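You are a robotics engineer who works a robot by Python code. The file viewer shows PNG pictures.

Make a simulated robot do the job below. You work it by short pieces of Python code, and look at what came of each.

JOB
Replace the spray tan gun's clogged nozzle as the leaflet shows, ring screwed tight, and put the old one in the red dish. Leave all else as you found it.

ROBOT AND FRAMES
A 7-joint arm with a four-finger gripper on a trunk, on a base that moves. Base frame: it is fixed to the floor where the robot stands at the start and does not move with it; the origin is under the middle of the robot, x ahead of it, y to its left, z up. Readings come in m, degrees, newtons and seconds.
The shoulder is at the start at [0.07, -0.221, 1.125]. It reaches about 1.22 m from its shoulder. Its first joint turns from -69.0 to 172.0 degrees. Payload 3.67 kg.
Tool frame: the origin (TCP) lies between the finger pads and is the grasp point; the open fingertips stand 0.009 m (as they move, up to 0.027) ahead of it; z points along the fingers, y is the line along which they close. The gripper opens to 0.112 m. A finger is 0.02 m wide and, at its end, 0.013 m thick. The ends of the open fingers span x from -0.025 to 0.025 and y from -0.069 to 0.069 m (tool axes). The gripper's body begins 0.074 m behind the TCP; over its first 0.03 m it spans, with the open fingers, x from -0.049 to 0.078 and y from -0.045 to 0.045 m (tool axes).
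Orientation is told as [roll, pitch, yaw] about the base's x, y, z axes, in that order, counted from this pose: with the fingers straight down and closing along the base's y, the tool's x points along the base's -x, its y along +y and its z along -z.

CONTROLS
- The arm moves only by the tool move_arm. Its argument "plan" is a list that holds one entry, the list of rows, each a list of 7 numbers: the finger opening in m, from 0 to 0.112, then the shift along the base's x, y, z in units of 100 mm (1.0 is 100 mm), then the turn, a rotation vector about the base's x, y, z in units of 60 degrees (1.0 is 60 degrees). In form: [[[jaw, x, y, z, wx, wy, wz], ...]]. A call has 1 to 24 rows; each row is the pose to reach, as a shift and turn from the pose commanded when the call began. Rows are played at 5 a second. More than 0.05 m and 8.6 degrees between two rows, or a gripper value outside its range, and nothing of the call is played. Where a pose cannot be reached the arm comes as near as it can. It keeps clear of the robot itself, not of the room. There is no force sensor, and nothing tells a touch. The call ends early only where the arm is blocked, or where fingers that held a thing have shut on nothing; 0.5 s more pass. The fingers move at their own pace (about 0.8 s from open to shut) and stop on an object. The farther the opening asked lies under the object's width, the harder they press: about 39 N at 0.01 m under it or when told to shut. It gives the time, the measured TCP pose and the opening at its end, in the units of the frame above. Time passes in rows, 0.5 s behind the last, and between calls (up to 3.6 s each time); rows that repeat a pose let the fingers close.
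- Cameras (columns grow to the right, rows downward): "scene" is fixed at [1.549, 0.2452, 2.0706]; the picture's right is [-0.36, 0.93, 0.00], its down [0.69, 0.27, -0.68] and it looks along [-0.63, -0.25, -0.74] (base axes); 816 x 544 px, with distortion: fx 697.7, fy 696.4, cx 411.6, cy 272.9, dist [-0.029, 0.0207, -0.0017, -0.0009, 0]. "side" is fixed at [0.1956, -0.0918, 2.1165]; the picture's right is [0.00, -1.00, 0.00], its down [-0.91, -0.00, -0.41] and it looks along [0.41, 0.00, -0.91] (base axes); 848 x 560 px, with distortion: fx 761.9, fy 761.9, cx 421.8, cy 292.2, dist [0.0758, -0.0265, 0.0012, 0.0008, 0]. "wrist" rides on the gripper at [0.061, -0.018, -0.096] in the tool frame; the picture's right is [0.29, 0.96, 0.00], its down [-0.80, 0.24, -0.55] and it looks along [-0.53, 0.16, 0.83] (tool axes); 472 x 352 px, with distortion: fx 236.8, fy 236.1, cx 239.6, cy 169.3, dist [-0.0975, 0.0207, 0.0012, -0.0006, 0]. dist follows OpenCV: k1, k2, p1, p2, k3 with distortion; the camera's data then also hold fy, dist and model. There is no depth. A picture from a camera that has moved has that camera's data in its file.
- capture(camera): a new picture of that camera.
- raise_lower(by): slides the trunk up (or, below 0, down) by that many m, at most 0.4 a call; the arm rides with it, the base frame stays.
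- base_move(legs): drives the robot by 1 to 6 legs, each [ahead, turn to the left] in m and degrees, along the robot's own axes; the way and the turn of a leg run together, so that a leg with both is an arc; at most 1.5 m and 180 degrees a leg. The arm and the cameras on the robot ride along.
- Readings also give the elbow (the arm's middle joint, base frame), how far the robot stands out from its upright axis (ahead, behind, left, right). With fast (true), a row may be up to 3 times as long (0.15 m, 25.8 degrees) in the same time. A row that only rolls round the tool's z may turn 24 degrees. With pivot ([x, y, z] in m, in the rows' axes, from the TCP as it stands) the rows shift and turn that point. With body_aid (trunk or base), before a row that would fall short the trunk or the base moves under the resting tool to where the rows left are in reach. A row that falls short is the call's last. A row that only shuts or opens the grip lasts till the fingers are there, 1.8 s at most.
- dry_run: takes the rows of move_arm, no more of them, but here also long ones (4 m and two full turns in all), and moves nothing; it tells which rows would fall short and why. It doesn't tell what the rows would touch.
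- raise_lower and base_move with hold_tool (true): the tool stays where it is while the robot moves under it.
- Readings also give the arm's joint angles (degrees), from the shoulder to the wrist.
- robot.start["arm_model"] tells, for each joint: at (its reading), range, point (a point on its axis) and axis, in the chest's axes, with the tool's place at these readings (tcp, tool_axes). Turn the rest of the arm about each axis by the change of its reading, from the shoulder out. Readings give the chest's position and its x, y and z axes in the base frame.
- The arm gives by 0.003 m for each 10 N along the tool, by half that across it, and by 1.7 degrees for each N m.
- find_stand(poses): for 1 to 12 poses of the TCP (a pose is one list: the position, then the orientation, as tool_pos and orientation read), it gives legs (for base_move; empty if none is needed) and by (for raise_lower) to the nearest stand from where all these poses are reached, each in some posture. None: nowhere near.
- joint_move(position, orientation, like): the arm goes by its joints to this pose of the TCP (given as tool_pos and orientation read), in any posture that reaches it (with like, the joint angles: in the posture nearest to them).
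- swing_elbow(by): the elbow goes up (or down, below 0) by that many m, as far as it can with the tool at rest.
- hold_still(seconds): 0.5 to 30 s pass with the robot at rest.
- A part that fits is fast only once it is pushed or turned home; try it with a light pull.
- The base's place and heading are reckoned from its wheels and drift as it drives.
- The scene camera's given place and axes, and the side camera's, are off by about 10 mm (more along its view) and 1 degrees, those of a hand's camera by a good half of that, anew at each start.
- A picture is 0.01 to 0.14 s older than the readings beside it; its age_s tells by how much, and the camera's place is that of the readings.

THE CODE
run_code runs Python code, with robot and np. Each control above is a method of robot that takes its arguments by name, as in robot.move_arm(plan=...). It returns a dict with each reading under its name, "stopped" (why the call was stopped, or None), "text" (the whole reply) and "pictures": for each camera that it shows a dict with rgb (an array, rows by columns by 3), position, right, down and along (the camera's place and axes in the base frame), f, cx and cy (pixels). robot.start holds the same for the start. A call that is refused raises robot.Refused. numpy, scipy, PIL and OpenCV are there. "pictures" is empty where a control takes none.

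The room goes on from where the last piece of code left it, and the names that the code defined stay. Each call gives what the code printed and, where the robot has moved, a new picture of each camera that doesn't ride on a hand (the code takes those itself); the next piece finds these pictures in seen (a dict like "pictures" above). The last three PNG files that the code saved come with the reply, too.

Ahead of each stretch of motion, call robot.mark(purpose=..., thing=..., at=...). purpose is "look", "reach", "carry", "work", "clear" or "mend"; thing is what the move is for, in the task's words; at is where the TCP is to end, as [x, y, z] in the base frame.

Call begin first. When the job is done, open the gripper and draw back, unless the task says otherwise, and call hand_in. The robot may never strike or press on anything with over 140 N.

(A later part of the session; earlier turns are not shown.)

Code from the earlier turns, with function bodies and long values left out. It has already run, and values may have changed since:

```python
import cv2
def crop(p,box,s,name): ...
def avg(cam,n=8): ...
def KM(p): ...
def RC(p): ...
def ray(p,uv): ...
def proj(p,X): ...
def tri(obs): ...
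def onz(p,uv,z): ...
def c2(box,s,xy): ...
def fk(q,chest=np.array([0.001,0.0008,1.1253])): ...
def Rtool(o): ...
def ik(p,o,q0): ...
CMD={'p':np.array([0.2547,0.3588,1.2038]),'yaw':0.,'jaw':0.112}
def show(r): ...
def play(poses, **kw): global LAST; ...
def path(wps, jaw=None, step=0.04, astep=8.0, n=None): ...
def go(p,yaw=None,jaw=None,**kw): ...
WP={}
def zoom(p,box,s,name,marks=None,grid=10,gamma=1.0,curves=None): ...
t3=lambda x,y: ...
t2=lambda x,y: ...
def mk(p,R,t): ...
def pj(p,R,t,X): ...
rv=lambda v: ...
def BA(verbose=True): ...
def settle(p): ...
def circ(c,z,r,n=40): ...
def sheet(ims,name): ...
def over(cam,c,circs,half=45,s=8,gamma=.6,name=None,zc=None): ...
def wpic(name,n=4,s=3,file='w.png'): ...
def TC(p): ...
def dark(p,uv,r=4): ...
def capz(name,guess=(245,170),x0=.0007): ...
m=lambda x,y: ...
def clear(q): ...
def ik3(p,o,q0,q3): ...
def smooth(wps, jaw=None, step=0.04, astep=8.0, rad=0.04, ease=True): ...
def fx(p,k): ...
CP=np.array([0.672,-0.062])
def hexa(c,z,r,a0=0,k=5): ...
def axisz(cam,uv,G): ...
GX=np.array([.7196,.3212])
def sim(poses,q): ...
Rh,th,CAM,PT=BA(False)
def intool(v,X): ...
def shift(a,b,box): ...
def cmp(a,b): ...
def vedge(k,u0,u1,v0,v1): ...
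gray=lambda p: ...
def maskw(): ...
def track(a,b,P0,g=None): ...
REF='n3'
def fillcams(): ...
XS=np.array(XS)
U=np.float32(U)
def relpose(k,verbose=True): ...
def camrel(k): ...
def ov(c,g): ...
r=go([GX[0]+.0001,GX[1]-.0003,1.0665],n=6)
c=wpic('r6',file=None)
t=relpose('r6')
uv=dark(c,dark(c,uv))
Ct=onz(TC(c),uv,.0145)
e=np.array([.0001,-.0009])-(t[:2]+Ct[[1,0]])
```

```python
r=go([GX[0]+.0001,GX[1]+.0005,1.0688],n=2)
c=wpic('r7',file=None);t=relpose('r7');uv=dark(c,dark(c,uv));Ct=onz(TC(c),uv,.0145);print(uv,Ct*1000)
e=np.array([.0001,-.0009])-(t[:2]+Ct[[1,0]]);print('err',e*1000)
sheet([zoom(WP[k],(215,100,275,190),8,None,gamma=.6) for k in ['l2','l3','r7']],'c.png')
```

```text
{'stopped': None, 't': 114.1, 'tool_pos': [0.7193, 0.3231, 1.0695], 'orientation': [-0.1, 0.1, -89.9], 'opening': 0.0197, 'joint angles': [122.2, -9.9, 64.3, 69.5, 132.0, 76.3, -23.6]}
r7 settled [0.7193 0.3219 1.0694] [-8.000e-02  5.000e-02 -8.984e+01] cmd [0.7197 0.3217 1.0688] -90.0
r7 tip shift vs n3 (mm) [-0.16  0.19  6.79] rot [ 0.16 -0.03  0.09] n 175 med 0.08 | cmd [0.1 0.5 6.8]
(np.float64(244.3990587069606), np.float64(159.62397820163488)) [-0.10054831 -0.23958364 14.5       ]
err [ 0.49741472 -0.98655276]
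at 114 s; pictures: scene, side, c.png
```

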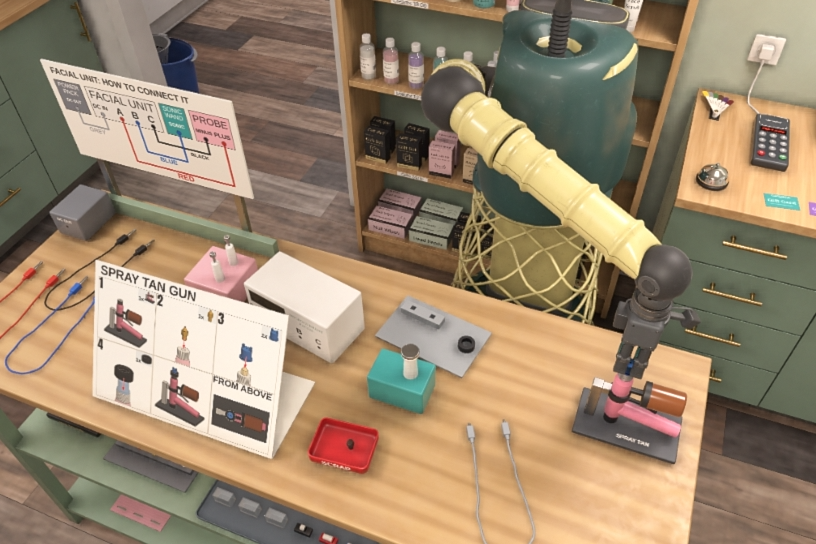

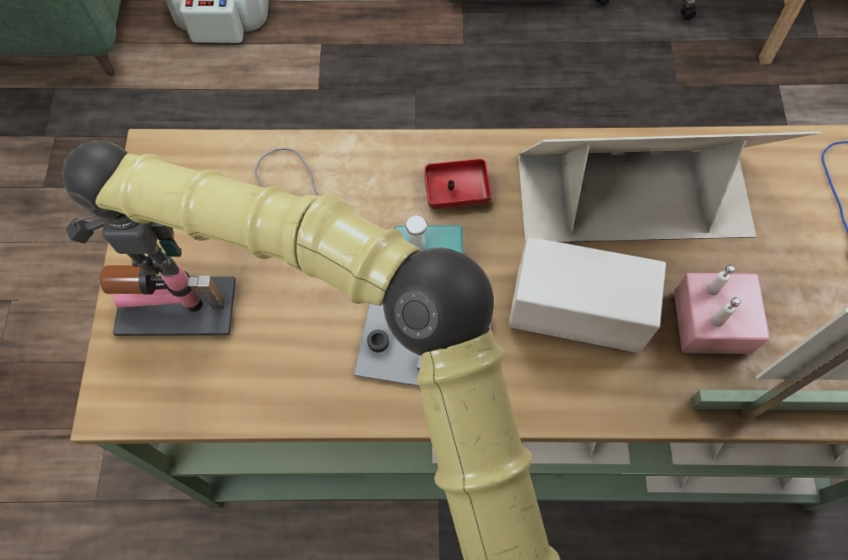

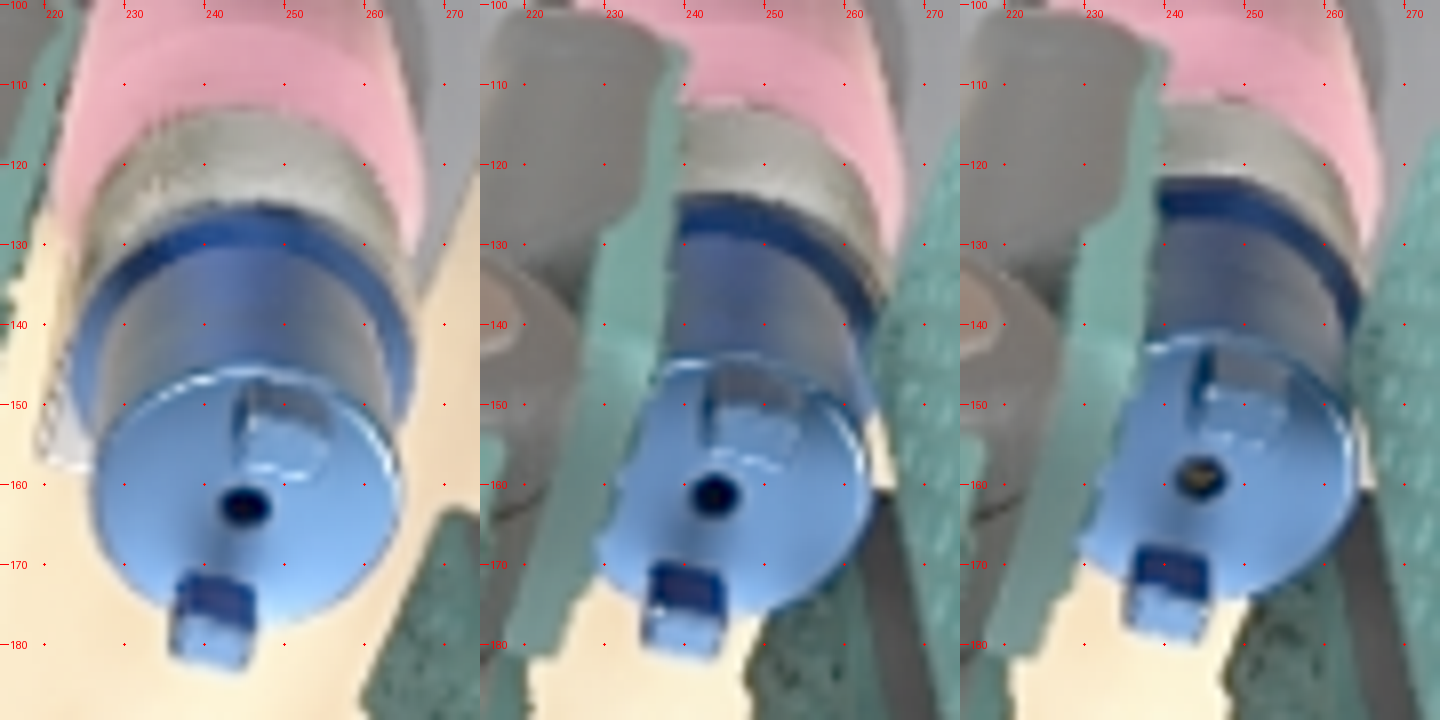

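```python
robot.mark(purpose='clear',thing='blue air cap',at=[*GX,1.12])
r=play([(.038,CMD['p'],-90)])
c=wpic('r8',file=None);t=relpose('r8')
sheet([zoom(WP[k],(215,100,275,190),8,None,gamma=.6) for k in ['l2','r8']],'c.png')
Rg=onz(CAM['m1'],t3(705,98),.882);print('ring',Rg,onz(CAM['k5'],t3(735,485),.882),onz(CAM['r1'],t3(720,85),.882),tri([(CAM['m1'],t3(705,98)),(CAM['k5'],t3(735,486))]))
robot.mark(purpose='reach',thing='ring on the mat',at=[Rg[0],Rg[1],0.897])
ps=smooth([([*GX,1.12],-90),([.71,.22,1.12],-70),([Rg[0],Rg[1],.99],-5),([Rg[0],Rg[1],.935],0)],jaw=.054,rad=.02)
print(len(ps),min(o[1] for o in sim(ps,r['joint angles'])))
r=play(ps);print(r['elbow'],clear(np.array(r['joint angles'])))
c=wpic('s1',file='a.png')
over(c,Rg,[(.882,.018),(.882,.0113)],45,10,name='b.png')
```

```text
{'stopped': None, 't': 114.7, 'tool_pos': [0.719, 0.3226, 1.0674], 'orientation': [-0.1, 0.1, -89.8], 'opening': 0.0375, 'joint angles': [122.2, -9.9, 64.2, 69.5, 132.0, 76.2, -23.6]}
r8 settled [0.7198 0.3214 1.0686] [-9.000e-02  4.000e-02 -8.985e+01] cmd [0.7197 0.3217 1.0688] -90.0
r8 tip shift vs n3 (mm) [-0.09  0.38  5.28] rot [0.13 0.01 0.11] n 175 med 0.08 | cmd [0.1 0.5 6.8]
ring [ 0.64870417 -0.00336399  0.882     ] [ 0.64898798 -0.00187406  0.882     ] [ 0.64922354 -0.00266505  0.882     ] (array([ 0.6491, -0.0033,  0.8801]), [0.0004, 0.0004])
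15 0.13
{'stopped': None, 't': 118.2, 'tool_pos': [0.6493, -0.0035, 0.9365], 'orientation': [0.0, 0.0, 0.1], 'opening': 0.0538, 'joint angles': [114.7, 28.1, 64.7, 112.1, 106.2, 70.6, -103.7]}
[0.5053, -0.4383, 1.3097] 0.1340076387121575
s1 settled [ 0.6487 -0.0032  0.9346] [0.05 0.04 0.05] cmd [ 0.6487 -0.0034  0.935 ] 0.0
at 118 s; pictures: scene, side, c.png, a.png, b.png
```

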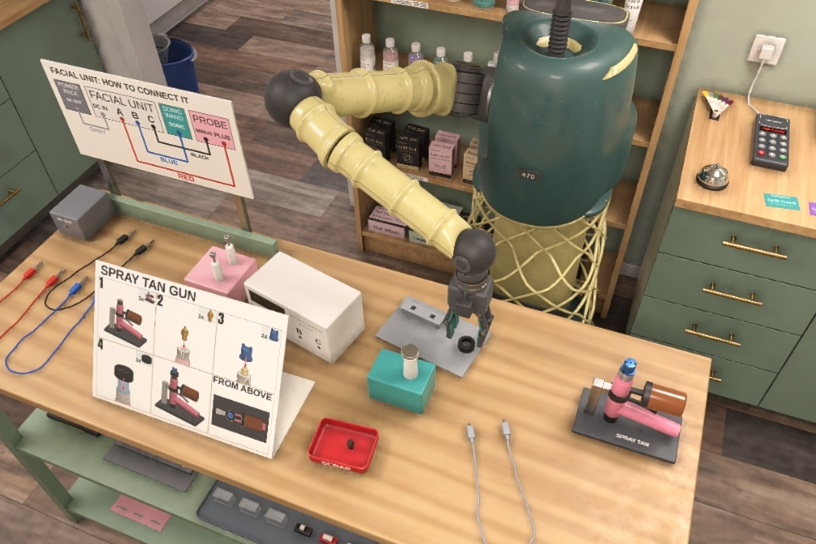

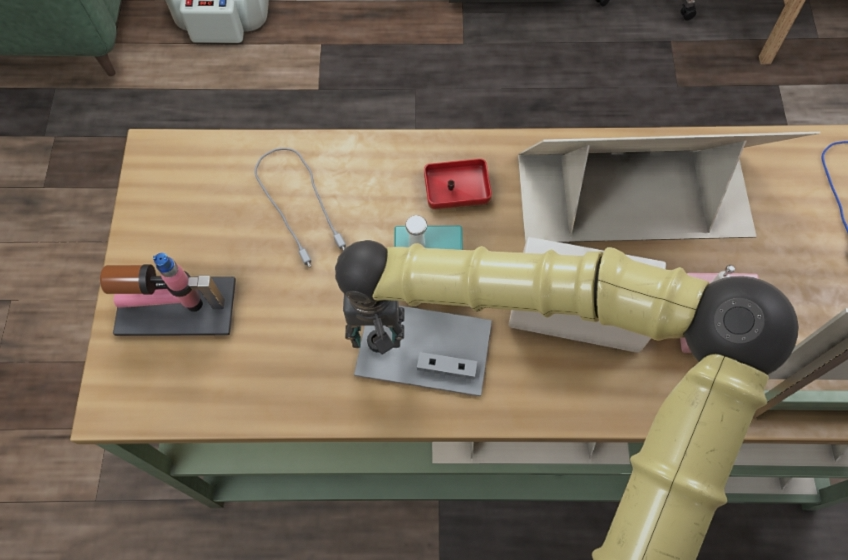

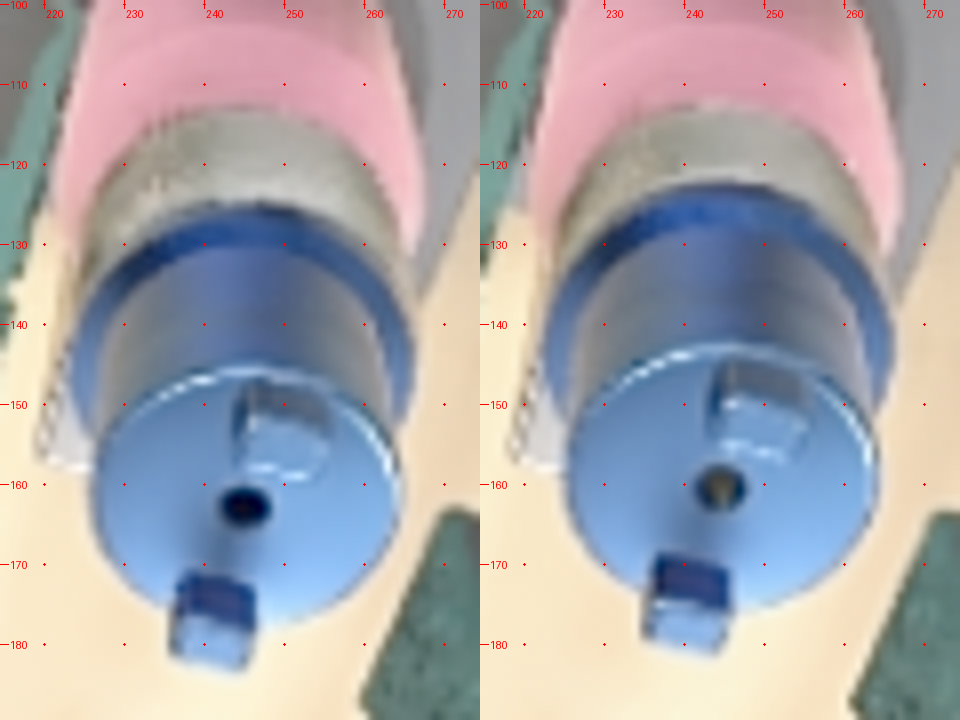

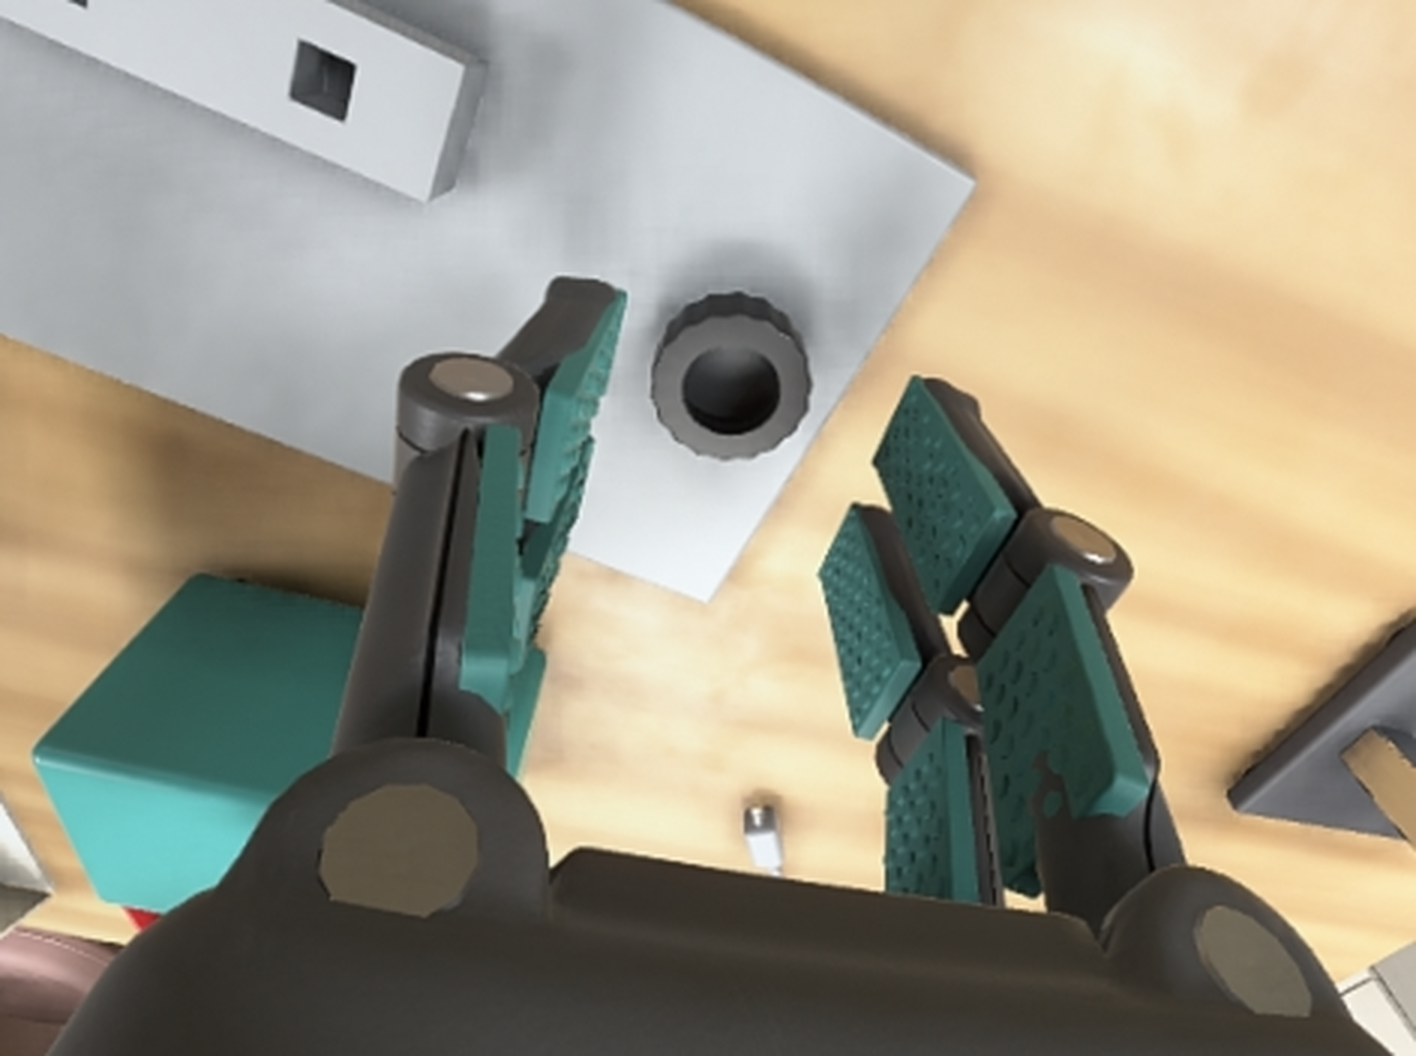

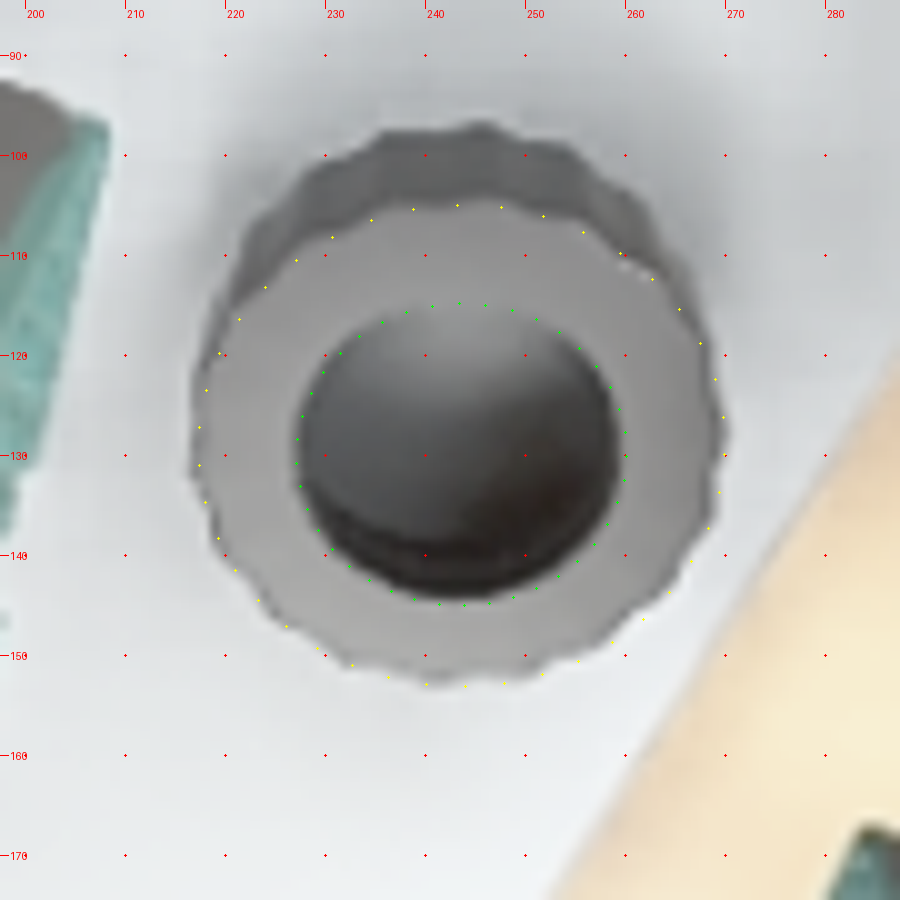

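```python
r=play(smooth([([Rg[0]-.0002,Rg[1],.896],0)],jaw=.048,step=.015))
c=wpic('s2',file=None)
r=play([(.025,CMD['p'],0)])
c=wpic('s3',file=None)
sheet([over(TC(WP[k]),[0,0],[(.015,.018),(.015,.0113)],40,6) for k in ['k3','s2','s3']],'b.png')
```

```text
{'stopped': None, 't': 119.4, 'tool_pos': [0.6489, -0.0026, 0.8972], 'orientation': [0.0, 0.1, 0.0], 'opening': 0.0477, 'joint angles': [112.3, 27.5, 62.8, 112.2, 103.2, 68.0, -102.6]}
s2 settled [ 0.648  -0.0027  0.8959] [0.09 0.07 0.02] cmd [ 0.6485 -0.0034  0.896 ] 0.0
{'stopped': None, 't': 120.2, 'tool_pos': [0.649, -0.0028, 0.8971], 'orientation': [0.1, 0.1, 0.0], 'opening': 0.0358, 'joint angles': [112.2, 27.5, 62.8, 112.2, 103.1, 68.0, -102.6]}
s3 settled [ 0.648  -0.0029  0.8959] [0.11 0.06 0.03] cmd [ 0.6485 -0.0034  0.896 ] 0.0
at 120 s; pictures: scene, side, b.png
```

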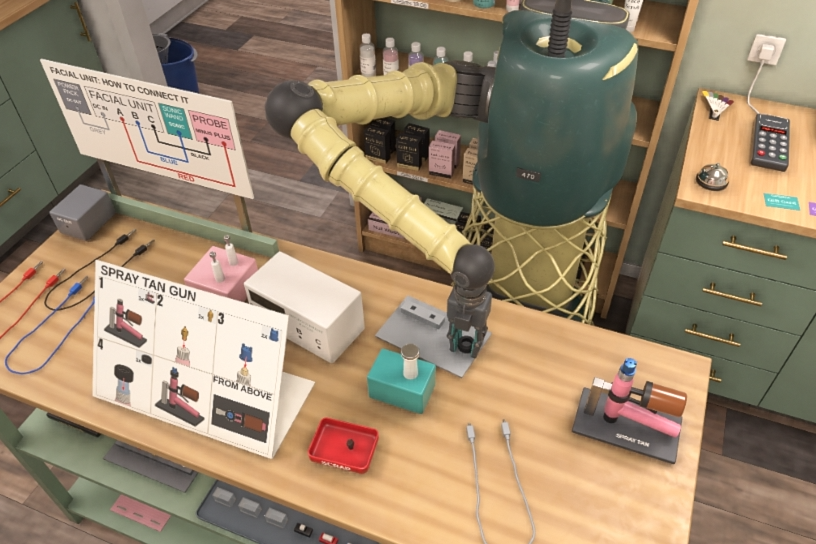

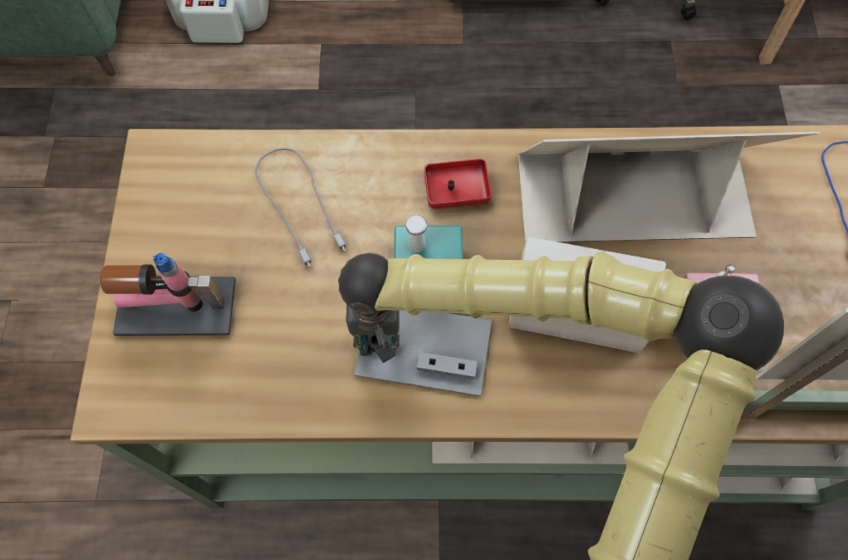

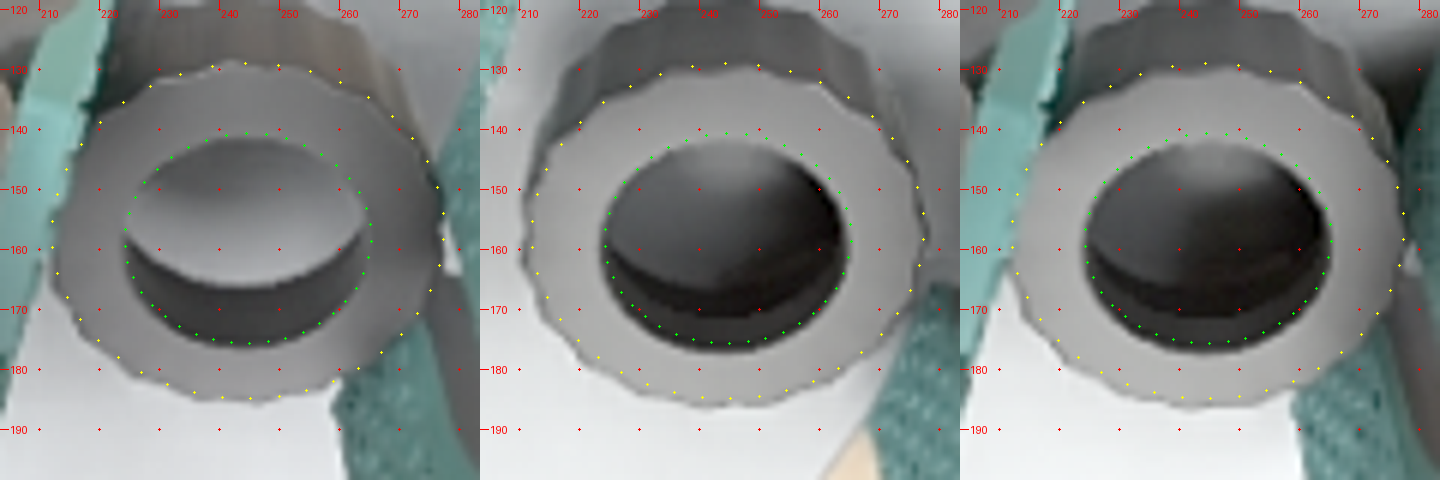

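```python
GR=np.array([.7198,.3217])
robot.mark(purpose='carry',thing='ring onto the gun',at=[*GR,1.063])
ps=smooth([([Rg[0],Rg[1],.98],0),([.70,.22,1.125],45),([*GR,1.12],56),([*GR,1.097],56)])
print(len(ps),min(o[1] for o in sim(ps,r['joint angles'])),sim(ps,r['joint angles'])[-1])
r=play(ps)
c=wpic('t1',file='a.png')
```

```text
14 0.132 (array([ 113.,   -6.,   81.,   69.,  115.,   88., -163.]), np.float64(0.426))
{'stopped': None, 't': 123.6, 'tool_pos': [0.7197, 0.3225, 1.0983], 'orientation': [-0.1, 0.2, 55.8], 'opening': 0.0358, 'joint angles': [112.6, -6.6, 81.5, 68.2, 114.9, 88.8, -163.1]}
t1 settled [0.7185 0.3208 1.0976] [-0.21  0.19 55.86] cmd [0.7198 0.3217 1.097 ] 56.0
at 124 s; pictures: scene, side, a.png
```

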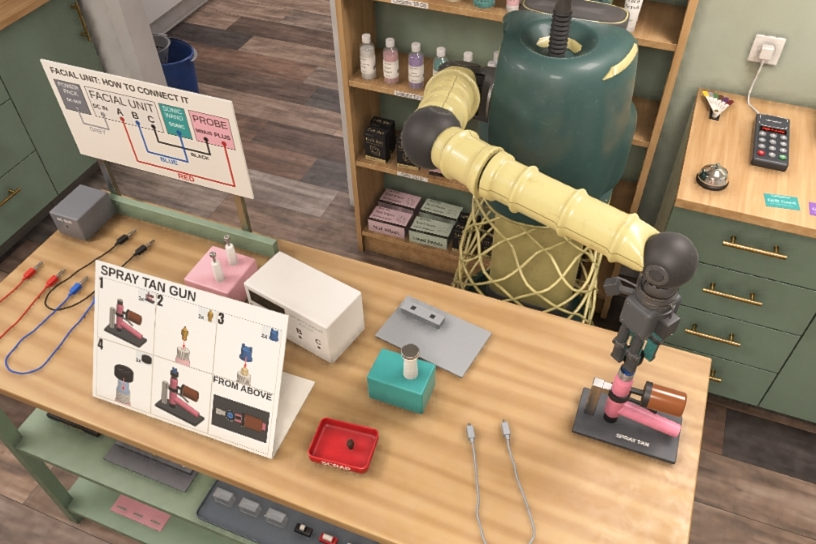

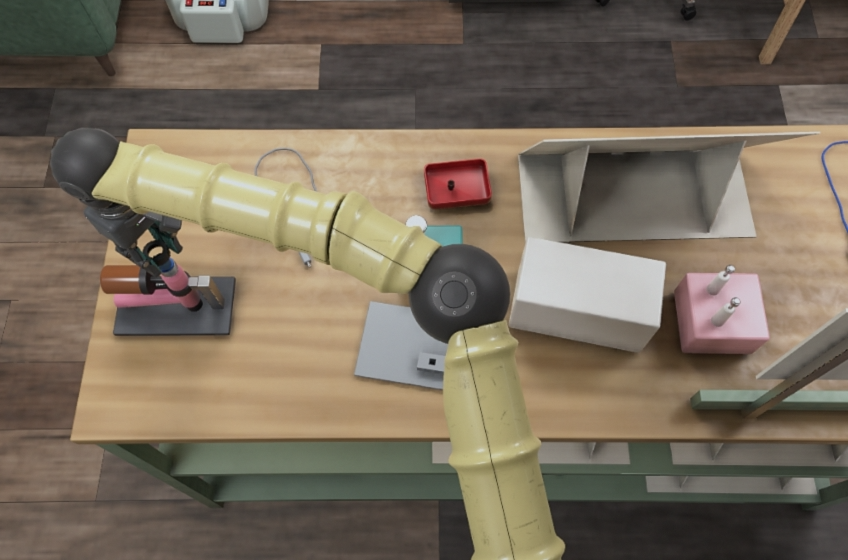

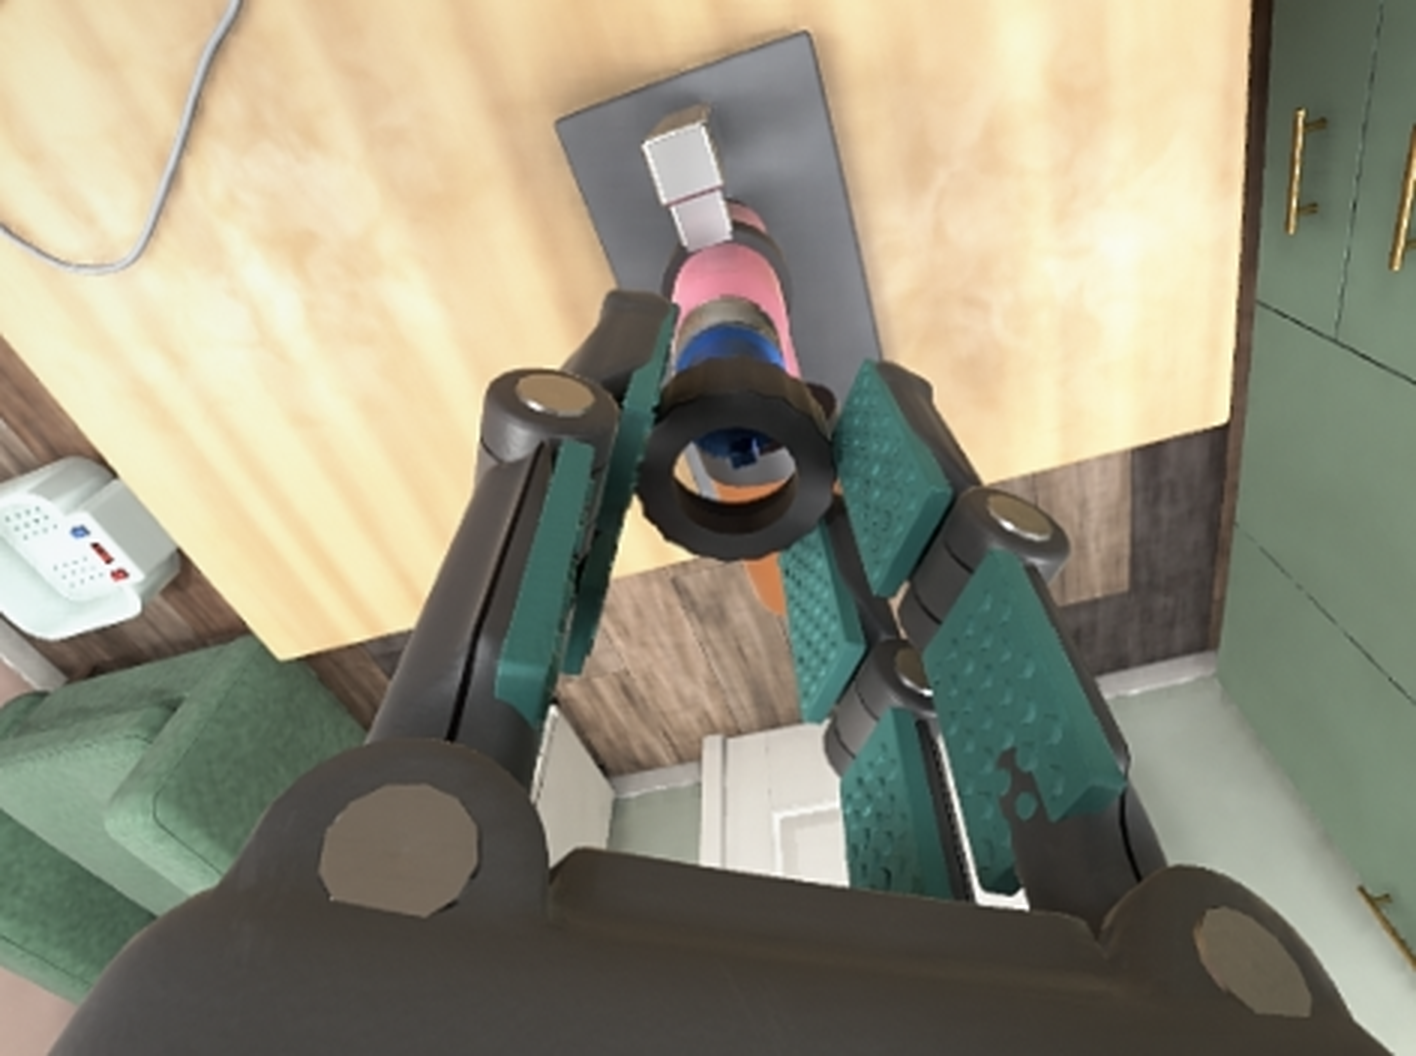

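```python
fillcams()
def mkref(ref,other):
    P0=cv2.goodFeaturesToTrack(gray(WP[ref]),400,.004,4,mask=maskw())[:,0];P1,ok=track(ref,other,P0);X_=[];U_=[]
    for u,v,o_ in zip(P0,P1,ok):
        o,d=ray(CAM[ref],u);Xp=onz(CAM[ref],u,.9715);Xb=onz(CAM[ref],u,.869)
        if abs(Xp[0]-.7197)<.0115 and .269<Xp[1]<.305: X=Xp
        elif abs(Xp[0]-.7197)<.03 and .255<Xp[1]<.36: continue
        elif .66<Xb[0]<.78 and .25<Xb[1]<.46: X=Xb
        elif .49<Xb[0]<1.1 and Xb[1]<.49: X=onz(CAM[ref],u,.862)
        else:
            if not o_: continue
            X,e=tri([(CAM[ref],u),(CAM[other],v)]);t=(X-o)@d
            if t<.25 or e[0]/t>.003: continue
            X=o+d*min(t,3)
        X_.append(X);U_.append(u)
    return np.array(X_),np.float32(U_)
REFS={'n3':(XS,U),'i3':mkref('i3','t1')}
def useref(k):
    global REF,XS,U
    REF=k;XS,U=REFS[k]
useref('i3');print(len(U))
for k in ['h3','t1']:relpose(k)
def toolof(c): Rt=RC(c)@Rh.T;return Rt,c['position']-Rt@th
for k,uv in [('i3',(245.24,165.22)),('h3',(245.1,168.31))]:
    cc=camrel(k);print(k,'cap',onz(cc,uv,1.0552).round(4),toolof(cc)[1].round(4))
cc=camrel('t1');Rt,tp=toolof(cc);RT=np.array([-.0005,-.0001,.024]);print('ring',(tp+Rt@RT).round(4),tp)
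Ax=tp+Rt@RT
sheet([over(cc,Ax,[(1.015,.0133),(1.0355,.0130),(1.0355,.0107),(1.0552,.0107)],35,10,zc=1.04),over(camrel('i3'),Ax,[(1.015,.0133),(1.0552,.0107),(1.0478,.018)],40,8.75,zc=1.04)],'b.png')
```

```text
147
h3 tip shift vs n3 (mm) [-0.41 -0.37 -1.95] rot [-0.03  0.37 -0.12] n 144 med 0.13 | cmd [ 0.   0.  -2.8]
t1 tip shift vs n3 (mm) [-1.46 -0.06 33.86] rot [-0.47  0.2  -0.2 ] n 126 med 0.15 | cmd [-0.1 -0.3 31. ]
i3 cap [0.72   0.3218 1.0552] [0.7204 0.3227 1.0625]
h3 cap [0.72   0.322  1.0552] [0.7201 0.3223 1.0605]
ring [0.7194 0.3231 1.0723] [0.71899658 0.32285881 1.09634853]
at 124 s; pictures: b.png
```

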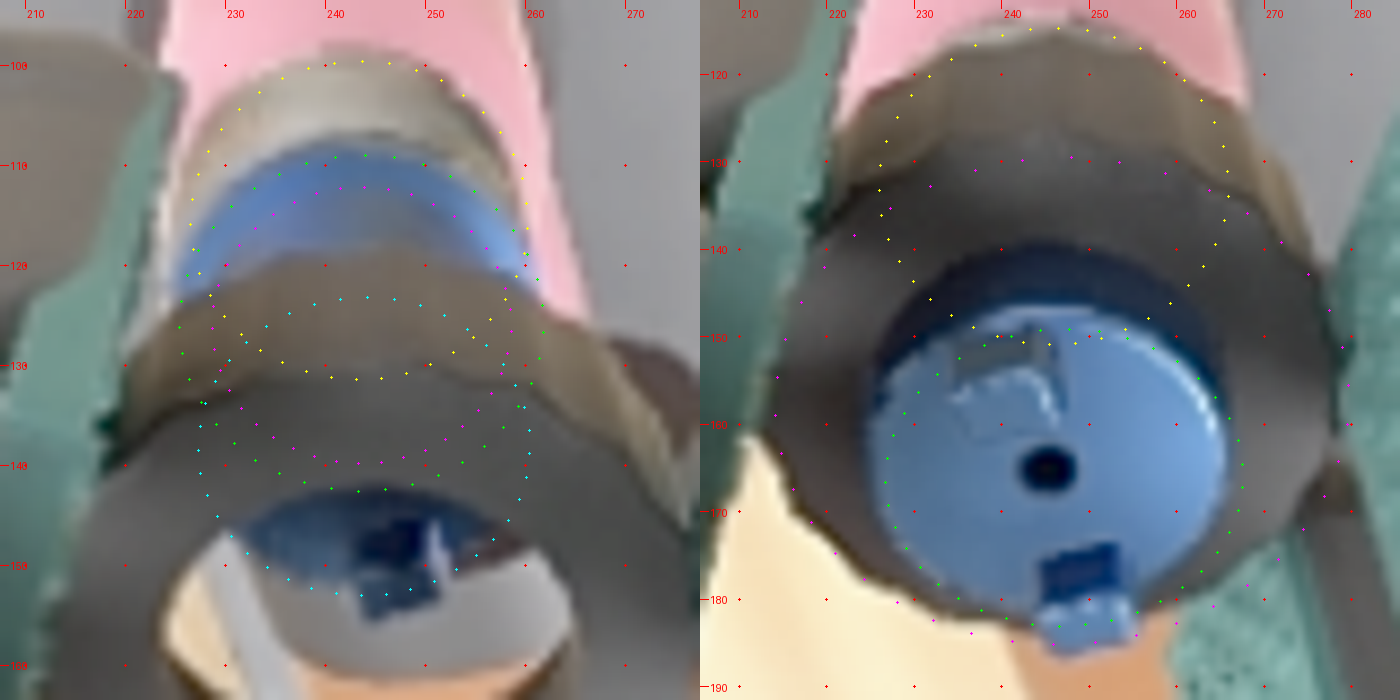

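```python
GR=GR+[.0004,-.0004]
r=go([*GR,1.084],n=4)
c=wpic('t2',file=None);cc=camrel('t2');Rt,tp=toolof(cc);Ax=tp+Rt@RT;print('ring',Ax.round(4),tp.round(4))
over(cc,Ax,[(1.015,.0133),(1.0552,.0107),(1.0552,.0017)],40,11,zc=1.05,name='b.png',gamma=.5)
```

```text
{'stopped': None, 't': 124.7, 'tool_pos': [0.7214, 0.32, 1.0856], 'orientation': [-0.1, 0.2, 55.8], 'opening': 0.0358, 'joint angles': [111.8, -6.5, 81.0, 68.7, 114.3, 87.9, -162.9]}
t2 settled [0.7212 0.3201 1.084 ] [-0.08  0.16 55.87] cmd [0.7202 0.3213 1.084 ] 56.0
ring [0.7209 0.3216 1.0596] [0.7205 0.3213 1.0836]
at 125 s; pictures: scene, side, b.png
```

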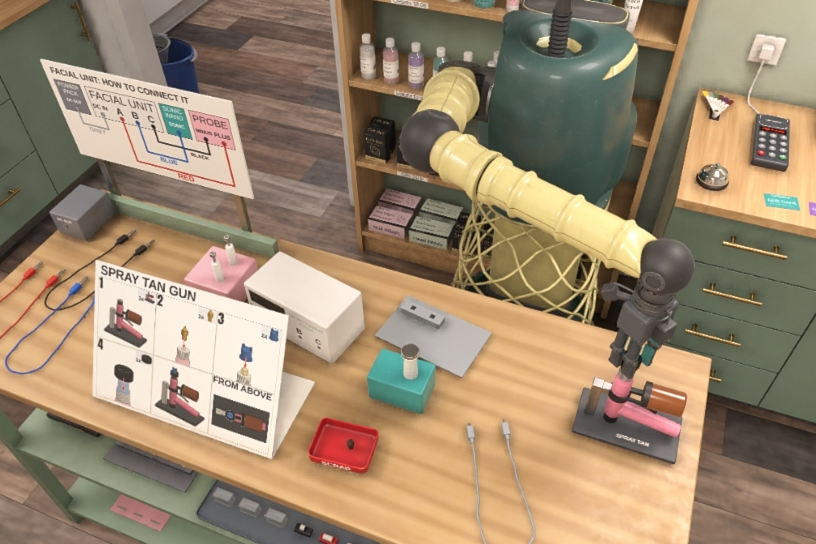

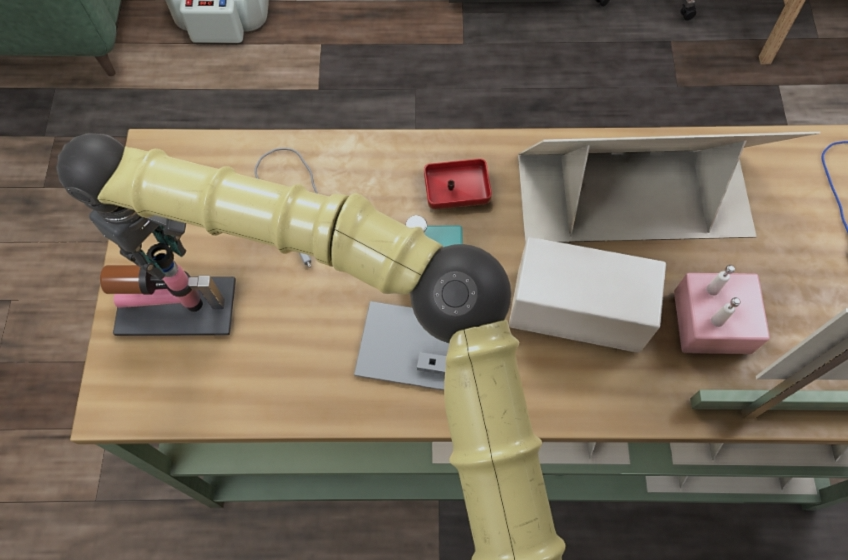

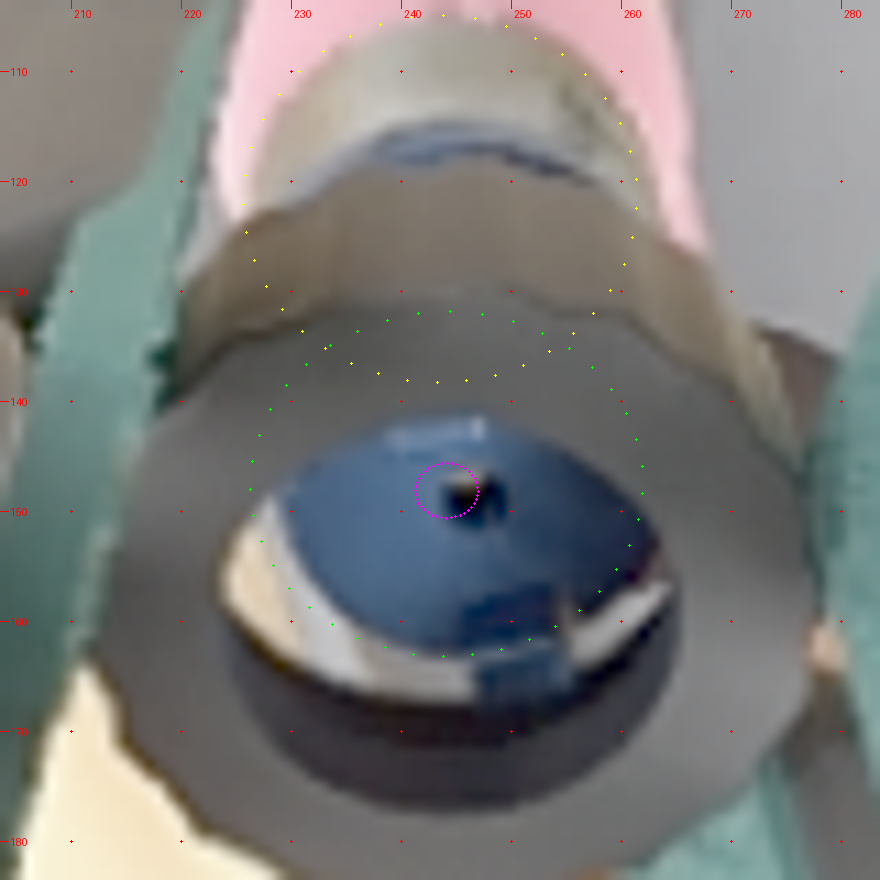

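```python
print(onz(cc,(246.7,148.7),1.0552))
GR=np.array([.7198,.3216])
r=go([*GR,1.0825],n=2)
c=wpic('t3',file=None);cc=camrel('t3');Rt,tp=toolof(cc);Ax=tp+Rt@RT;print('ring',Ax.round(4),tp.round(4))
over(cc,Ax,[(1.015,.0133),(1.0552,.0107),(1.0552,.0017)],40,11,zc=1.05,name='b.png',gamma=.5)
```

```text
[0.7195324  0.32243568 1.0552    ]
{'stopped': None, 't': 125.3, 'tool_pos': [0.7202, 0.3208, 1.0835], 'orientation': [-0.1, 0.2, 55.8], 'opening': 0.0358, 'joint angles': [111.7, -6.5, 81.0, 68.8, 114.2, 87.9, -162.8]}
t3 settled [0.7194 0.3211 1.0815] [-0.09  0.25 55.92] cmd [0.7198 0.3216 1.0825] 56.0
ring [0.7205 0.3221 1.0582] [0.7201 0.3218 1.0822]
at 125 s; pictures: scene, side, b.png
```

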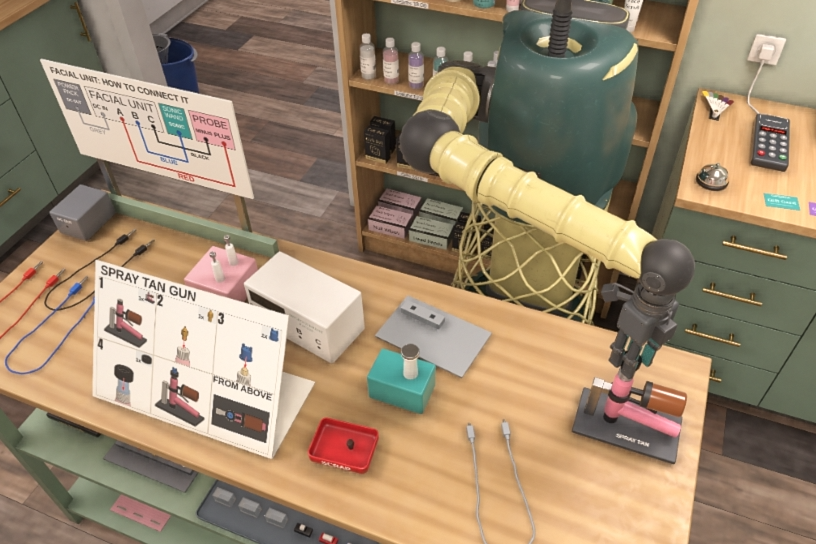

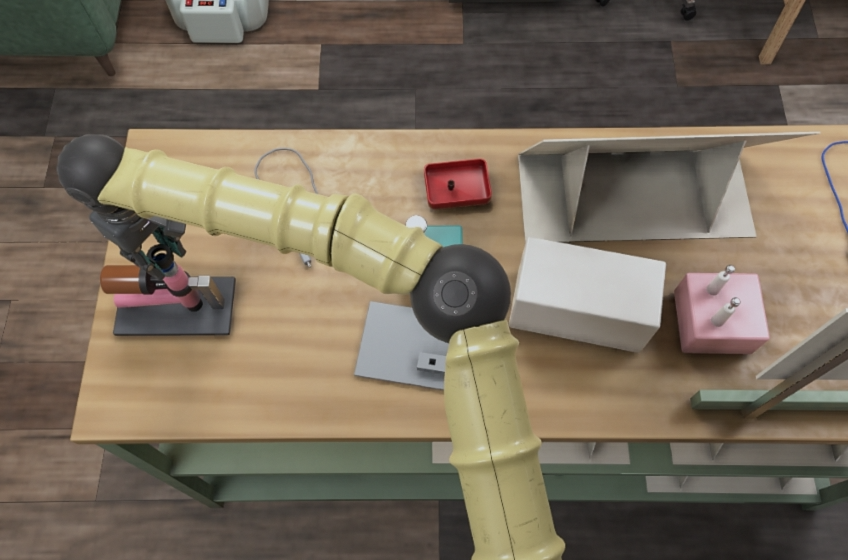

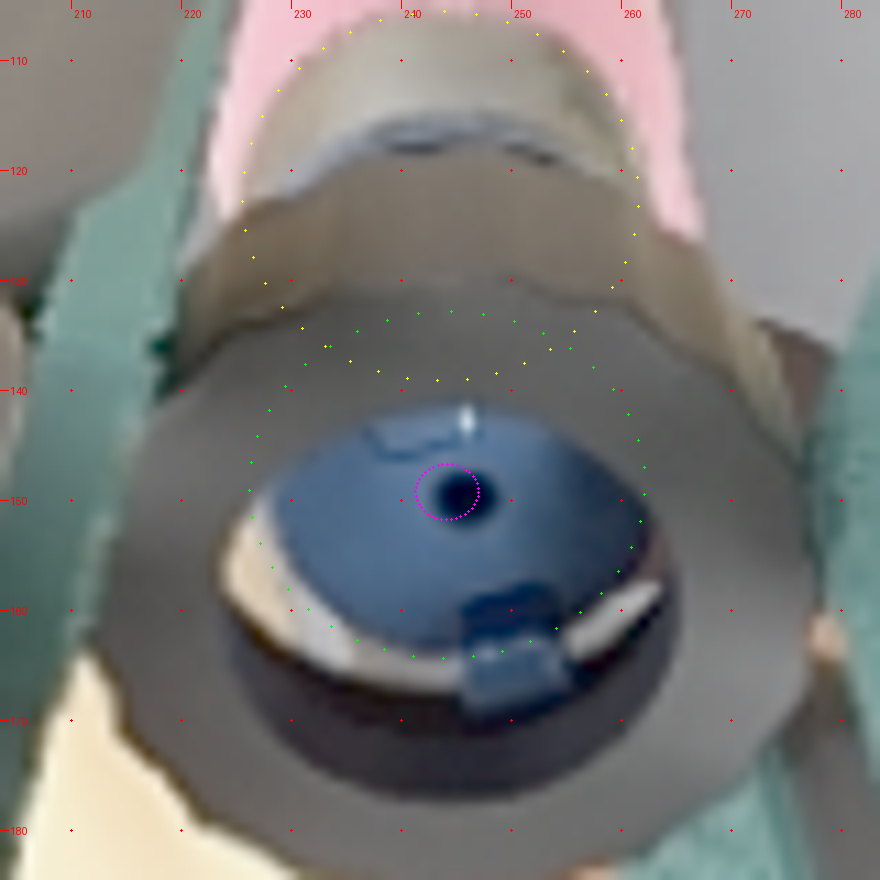

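```python
GR=np.array([.7191,.3216])
r=play([(.025,np.r_[GR,z],56) for z in [1.082,1.080,1.078]])
c=wpic('t4',file=None);cc=camrel('t4');Rt,tp=toolof(cc);Ax=tp+Rt@RT
uv=dark(c,dark(c,proj(cc,[.7195,.3224,1.0552])[0]));Cx=onz(cc,uv,1.0552);print('ring',Ax.round(4),tp.round(4),'cap',Cx.round(4))
if np.linalg.norm((Ax-Cx)[:2])<.0007:
    r=go([*GR,1.070],n=4)
    c=wpic('t5',file=None);cc=camrel('t5');Rt,tp=toolof(cc);Ax=tp+Rt@RT
    uv=dark(c,dark(c,proj(cc,[.7195,.3224,1.0552])[0]));Cx=onz(cc,uv,1.0552);print('ring',Ax.round(4),tp.round(4),'cap',Cx.round(4))
over(cc,Ax,[(1.015,.0133),(1.0552,.0107),(1.0552,.0017)],40,11,zc=1.05,name='b.png',gamma=.5)
```

```text
{'stopped': None, 't': 126.3, 'tool_pos': [0.719, 0.322, 1.0788], 'orientation': [-0.1, 0.2, 55.8], 'opening': 0.0358, 'joint angles': [111.5, -6.4, 80.8, 69.2, 114.1, 87.6, -162.6]}
t4 settled [0.719  0.3205 1.0789] [-0.09  0.25 55.88] cmd [0.7191 0.3216 1.078 ] 56.0
ring [0.7197 0.3218 1.0537] [0.7193 0.3215 1.0777] cap [0.7196 0.3224 1.0552]
{'stopped': None, 't': 127.4, 'tool_pos': [0.7193, 0.3218, 1.0718], 'orientation': [-0.1, 0.2, 55.8], 'opening': 0.0358, 'joint angles': [111.1, -6.4, 80.6, 69.5, 113.8, 87.1, -162.3]}
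t5 settled [0.7178 0.3222 1.0709] [-0.11  0.23 55.84] cmd [0.7191 0.3216 1.07  ] 56.0
ring [0.7189 0.3228 1.0458] [0.7185 0.3226 1.0698] cap [0.7189 0.3218 1.0552]
at 127 s; pictures: scene, side, b.png
```

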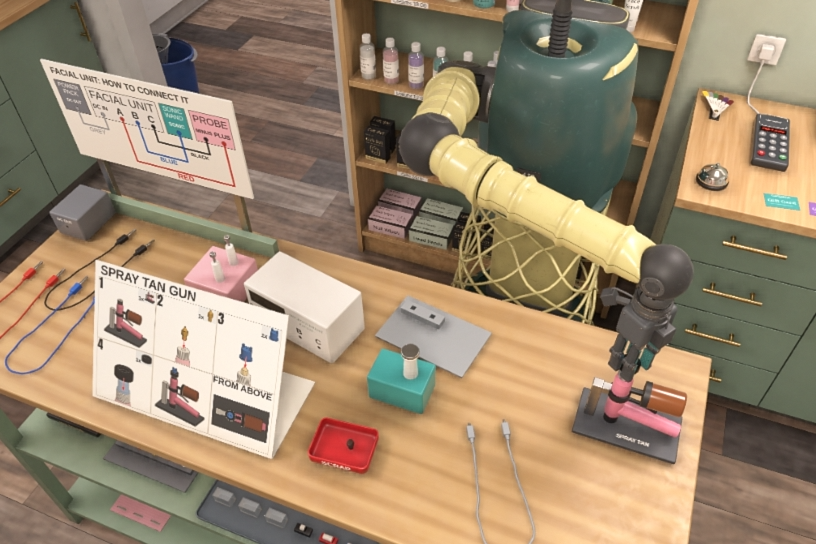

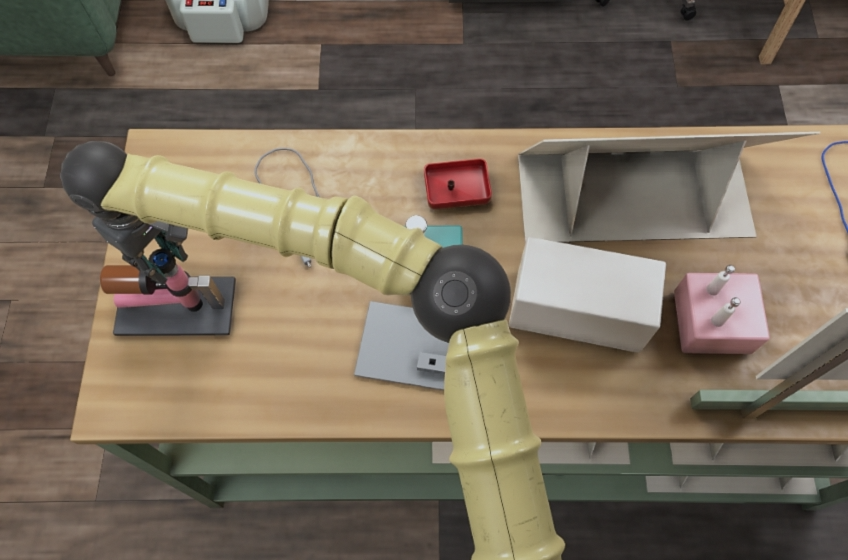

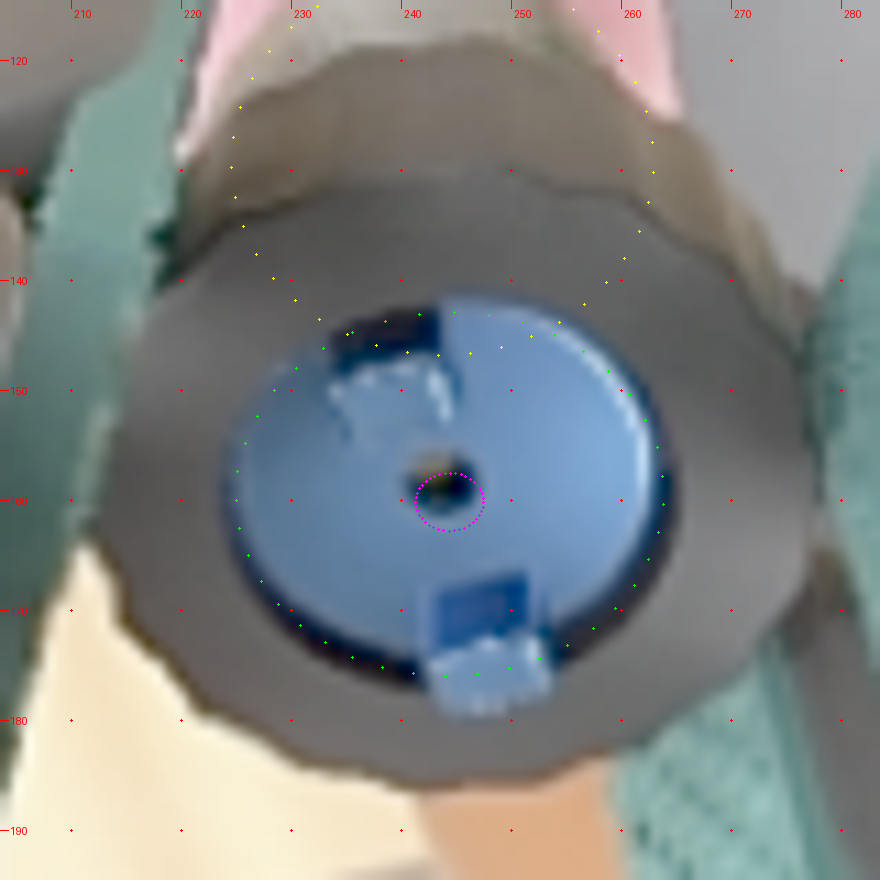

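```python
GR=np.array([.7197,.3215])
r=play([(.025,np.r_[GR,z],56) for z in [1.069,1.067,1.065,1.063,1.0615]])
c=wpic('t6',file=None);cc=camrel('t6');Rt,tp=toolof(cc);Ax=tp+Rt@RT
uv=dark(c,dark(c,proj(cc,[.7198,.3222,1.0552])[0]));Cx=onz(cc,uv,1.0552);print('ring',Ax.round(4),tp.round(4),'cap',Cx.round(4))
sheet([zoom(WP[k],(205,100,285,195),8,None,gamma=.55) for k in ['i3','t6']],'b.png')
```

```text
{'stopped': None, 't': 128.6, 'tool_pos': [0.7209, 0.321, 1.0613], 'orientation': [0.1, 0.1, 55.8], 'opening': 0.0358, 'joint angles': [110.6, -6.3, 80.3, 69.8, 113.4, 86.5, -162.2]}
t6 settled [0.7195 0.3207 1.0623] [-0.    0.19 55.83] cmd [0.7197 0.3215 1.0615] 56.0
ring [0.7203 0.3224 1.0376] [0.7199 0.3221 1.0616] cap [0.72   0.3218 1.0552]
at 129 s; pictures: scene, side, b.png
```

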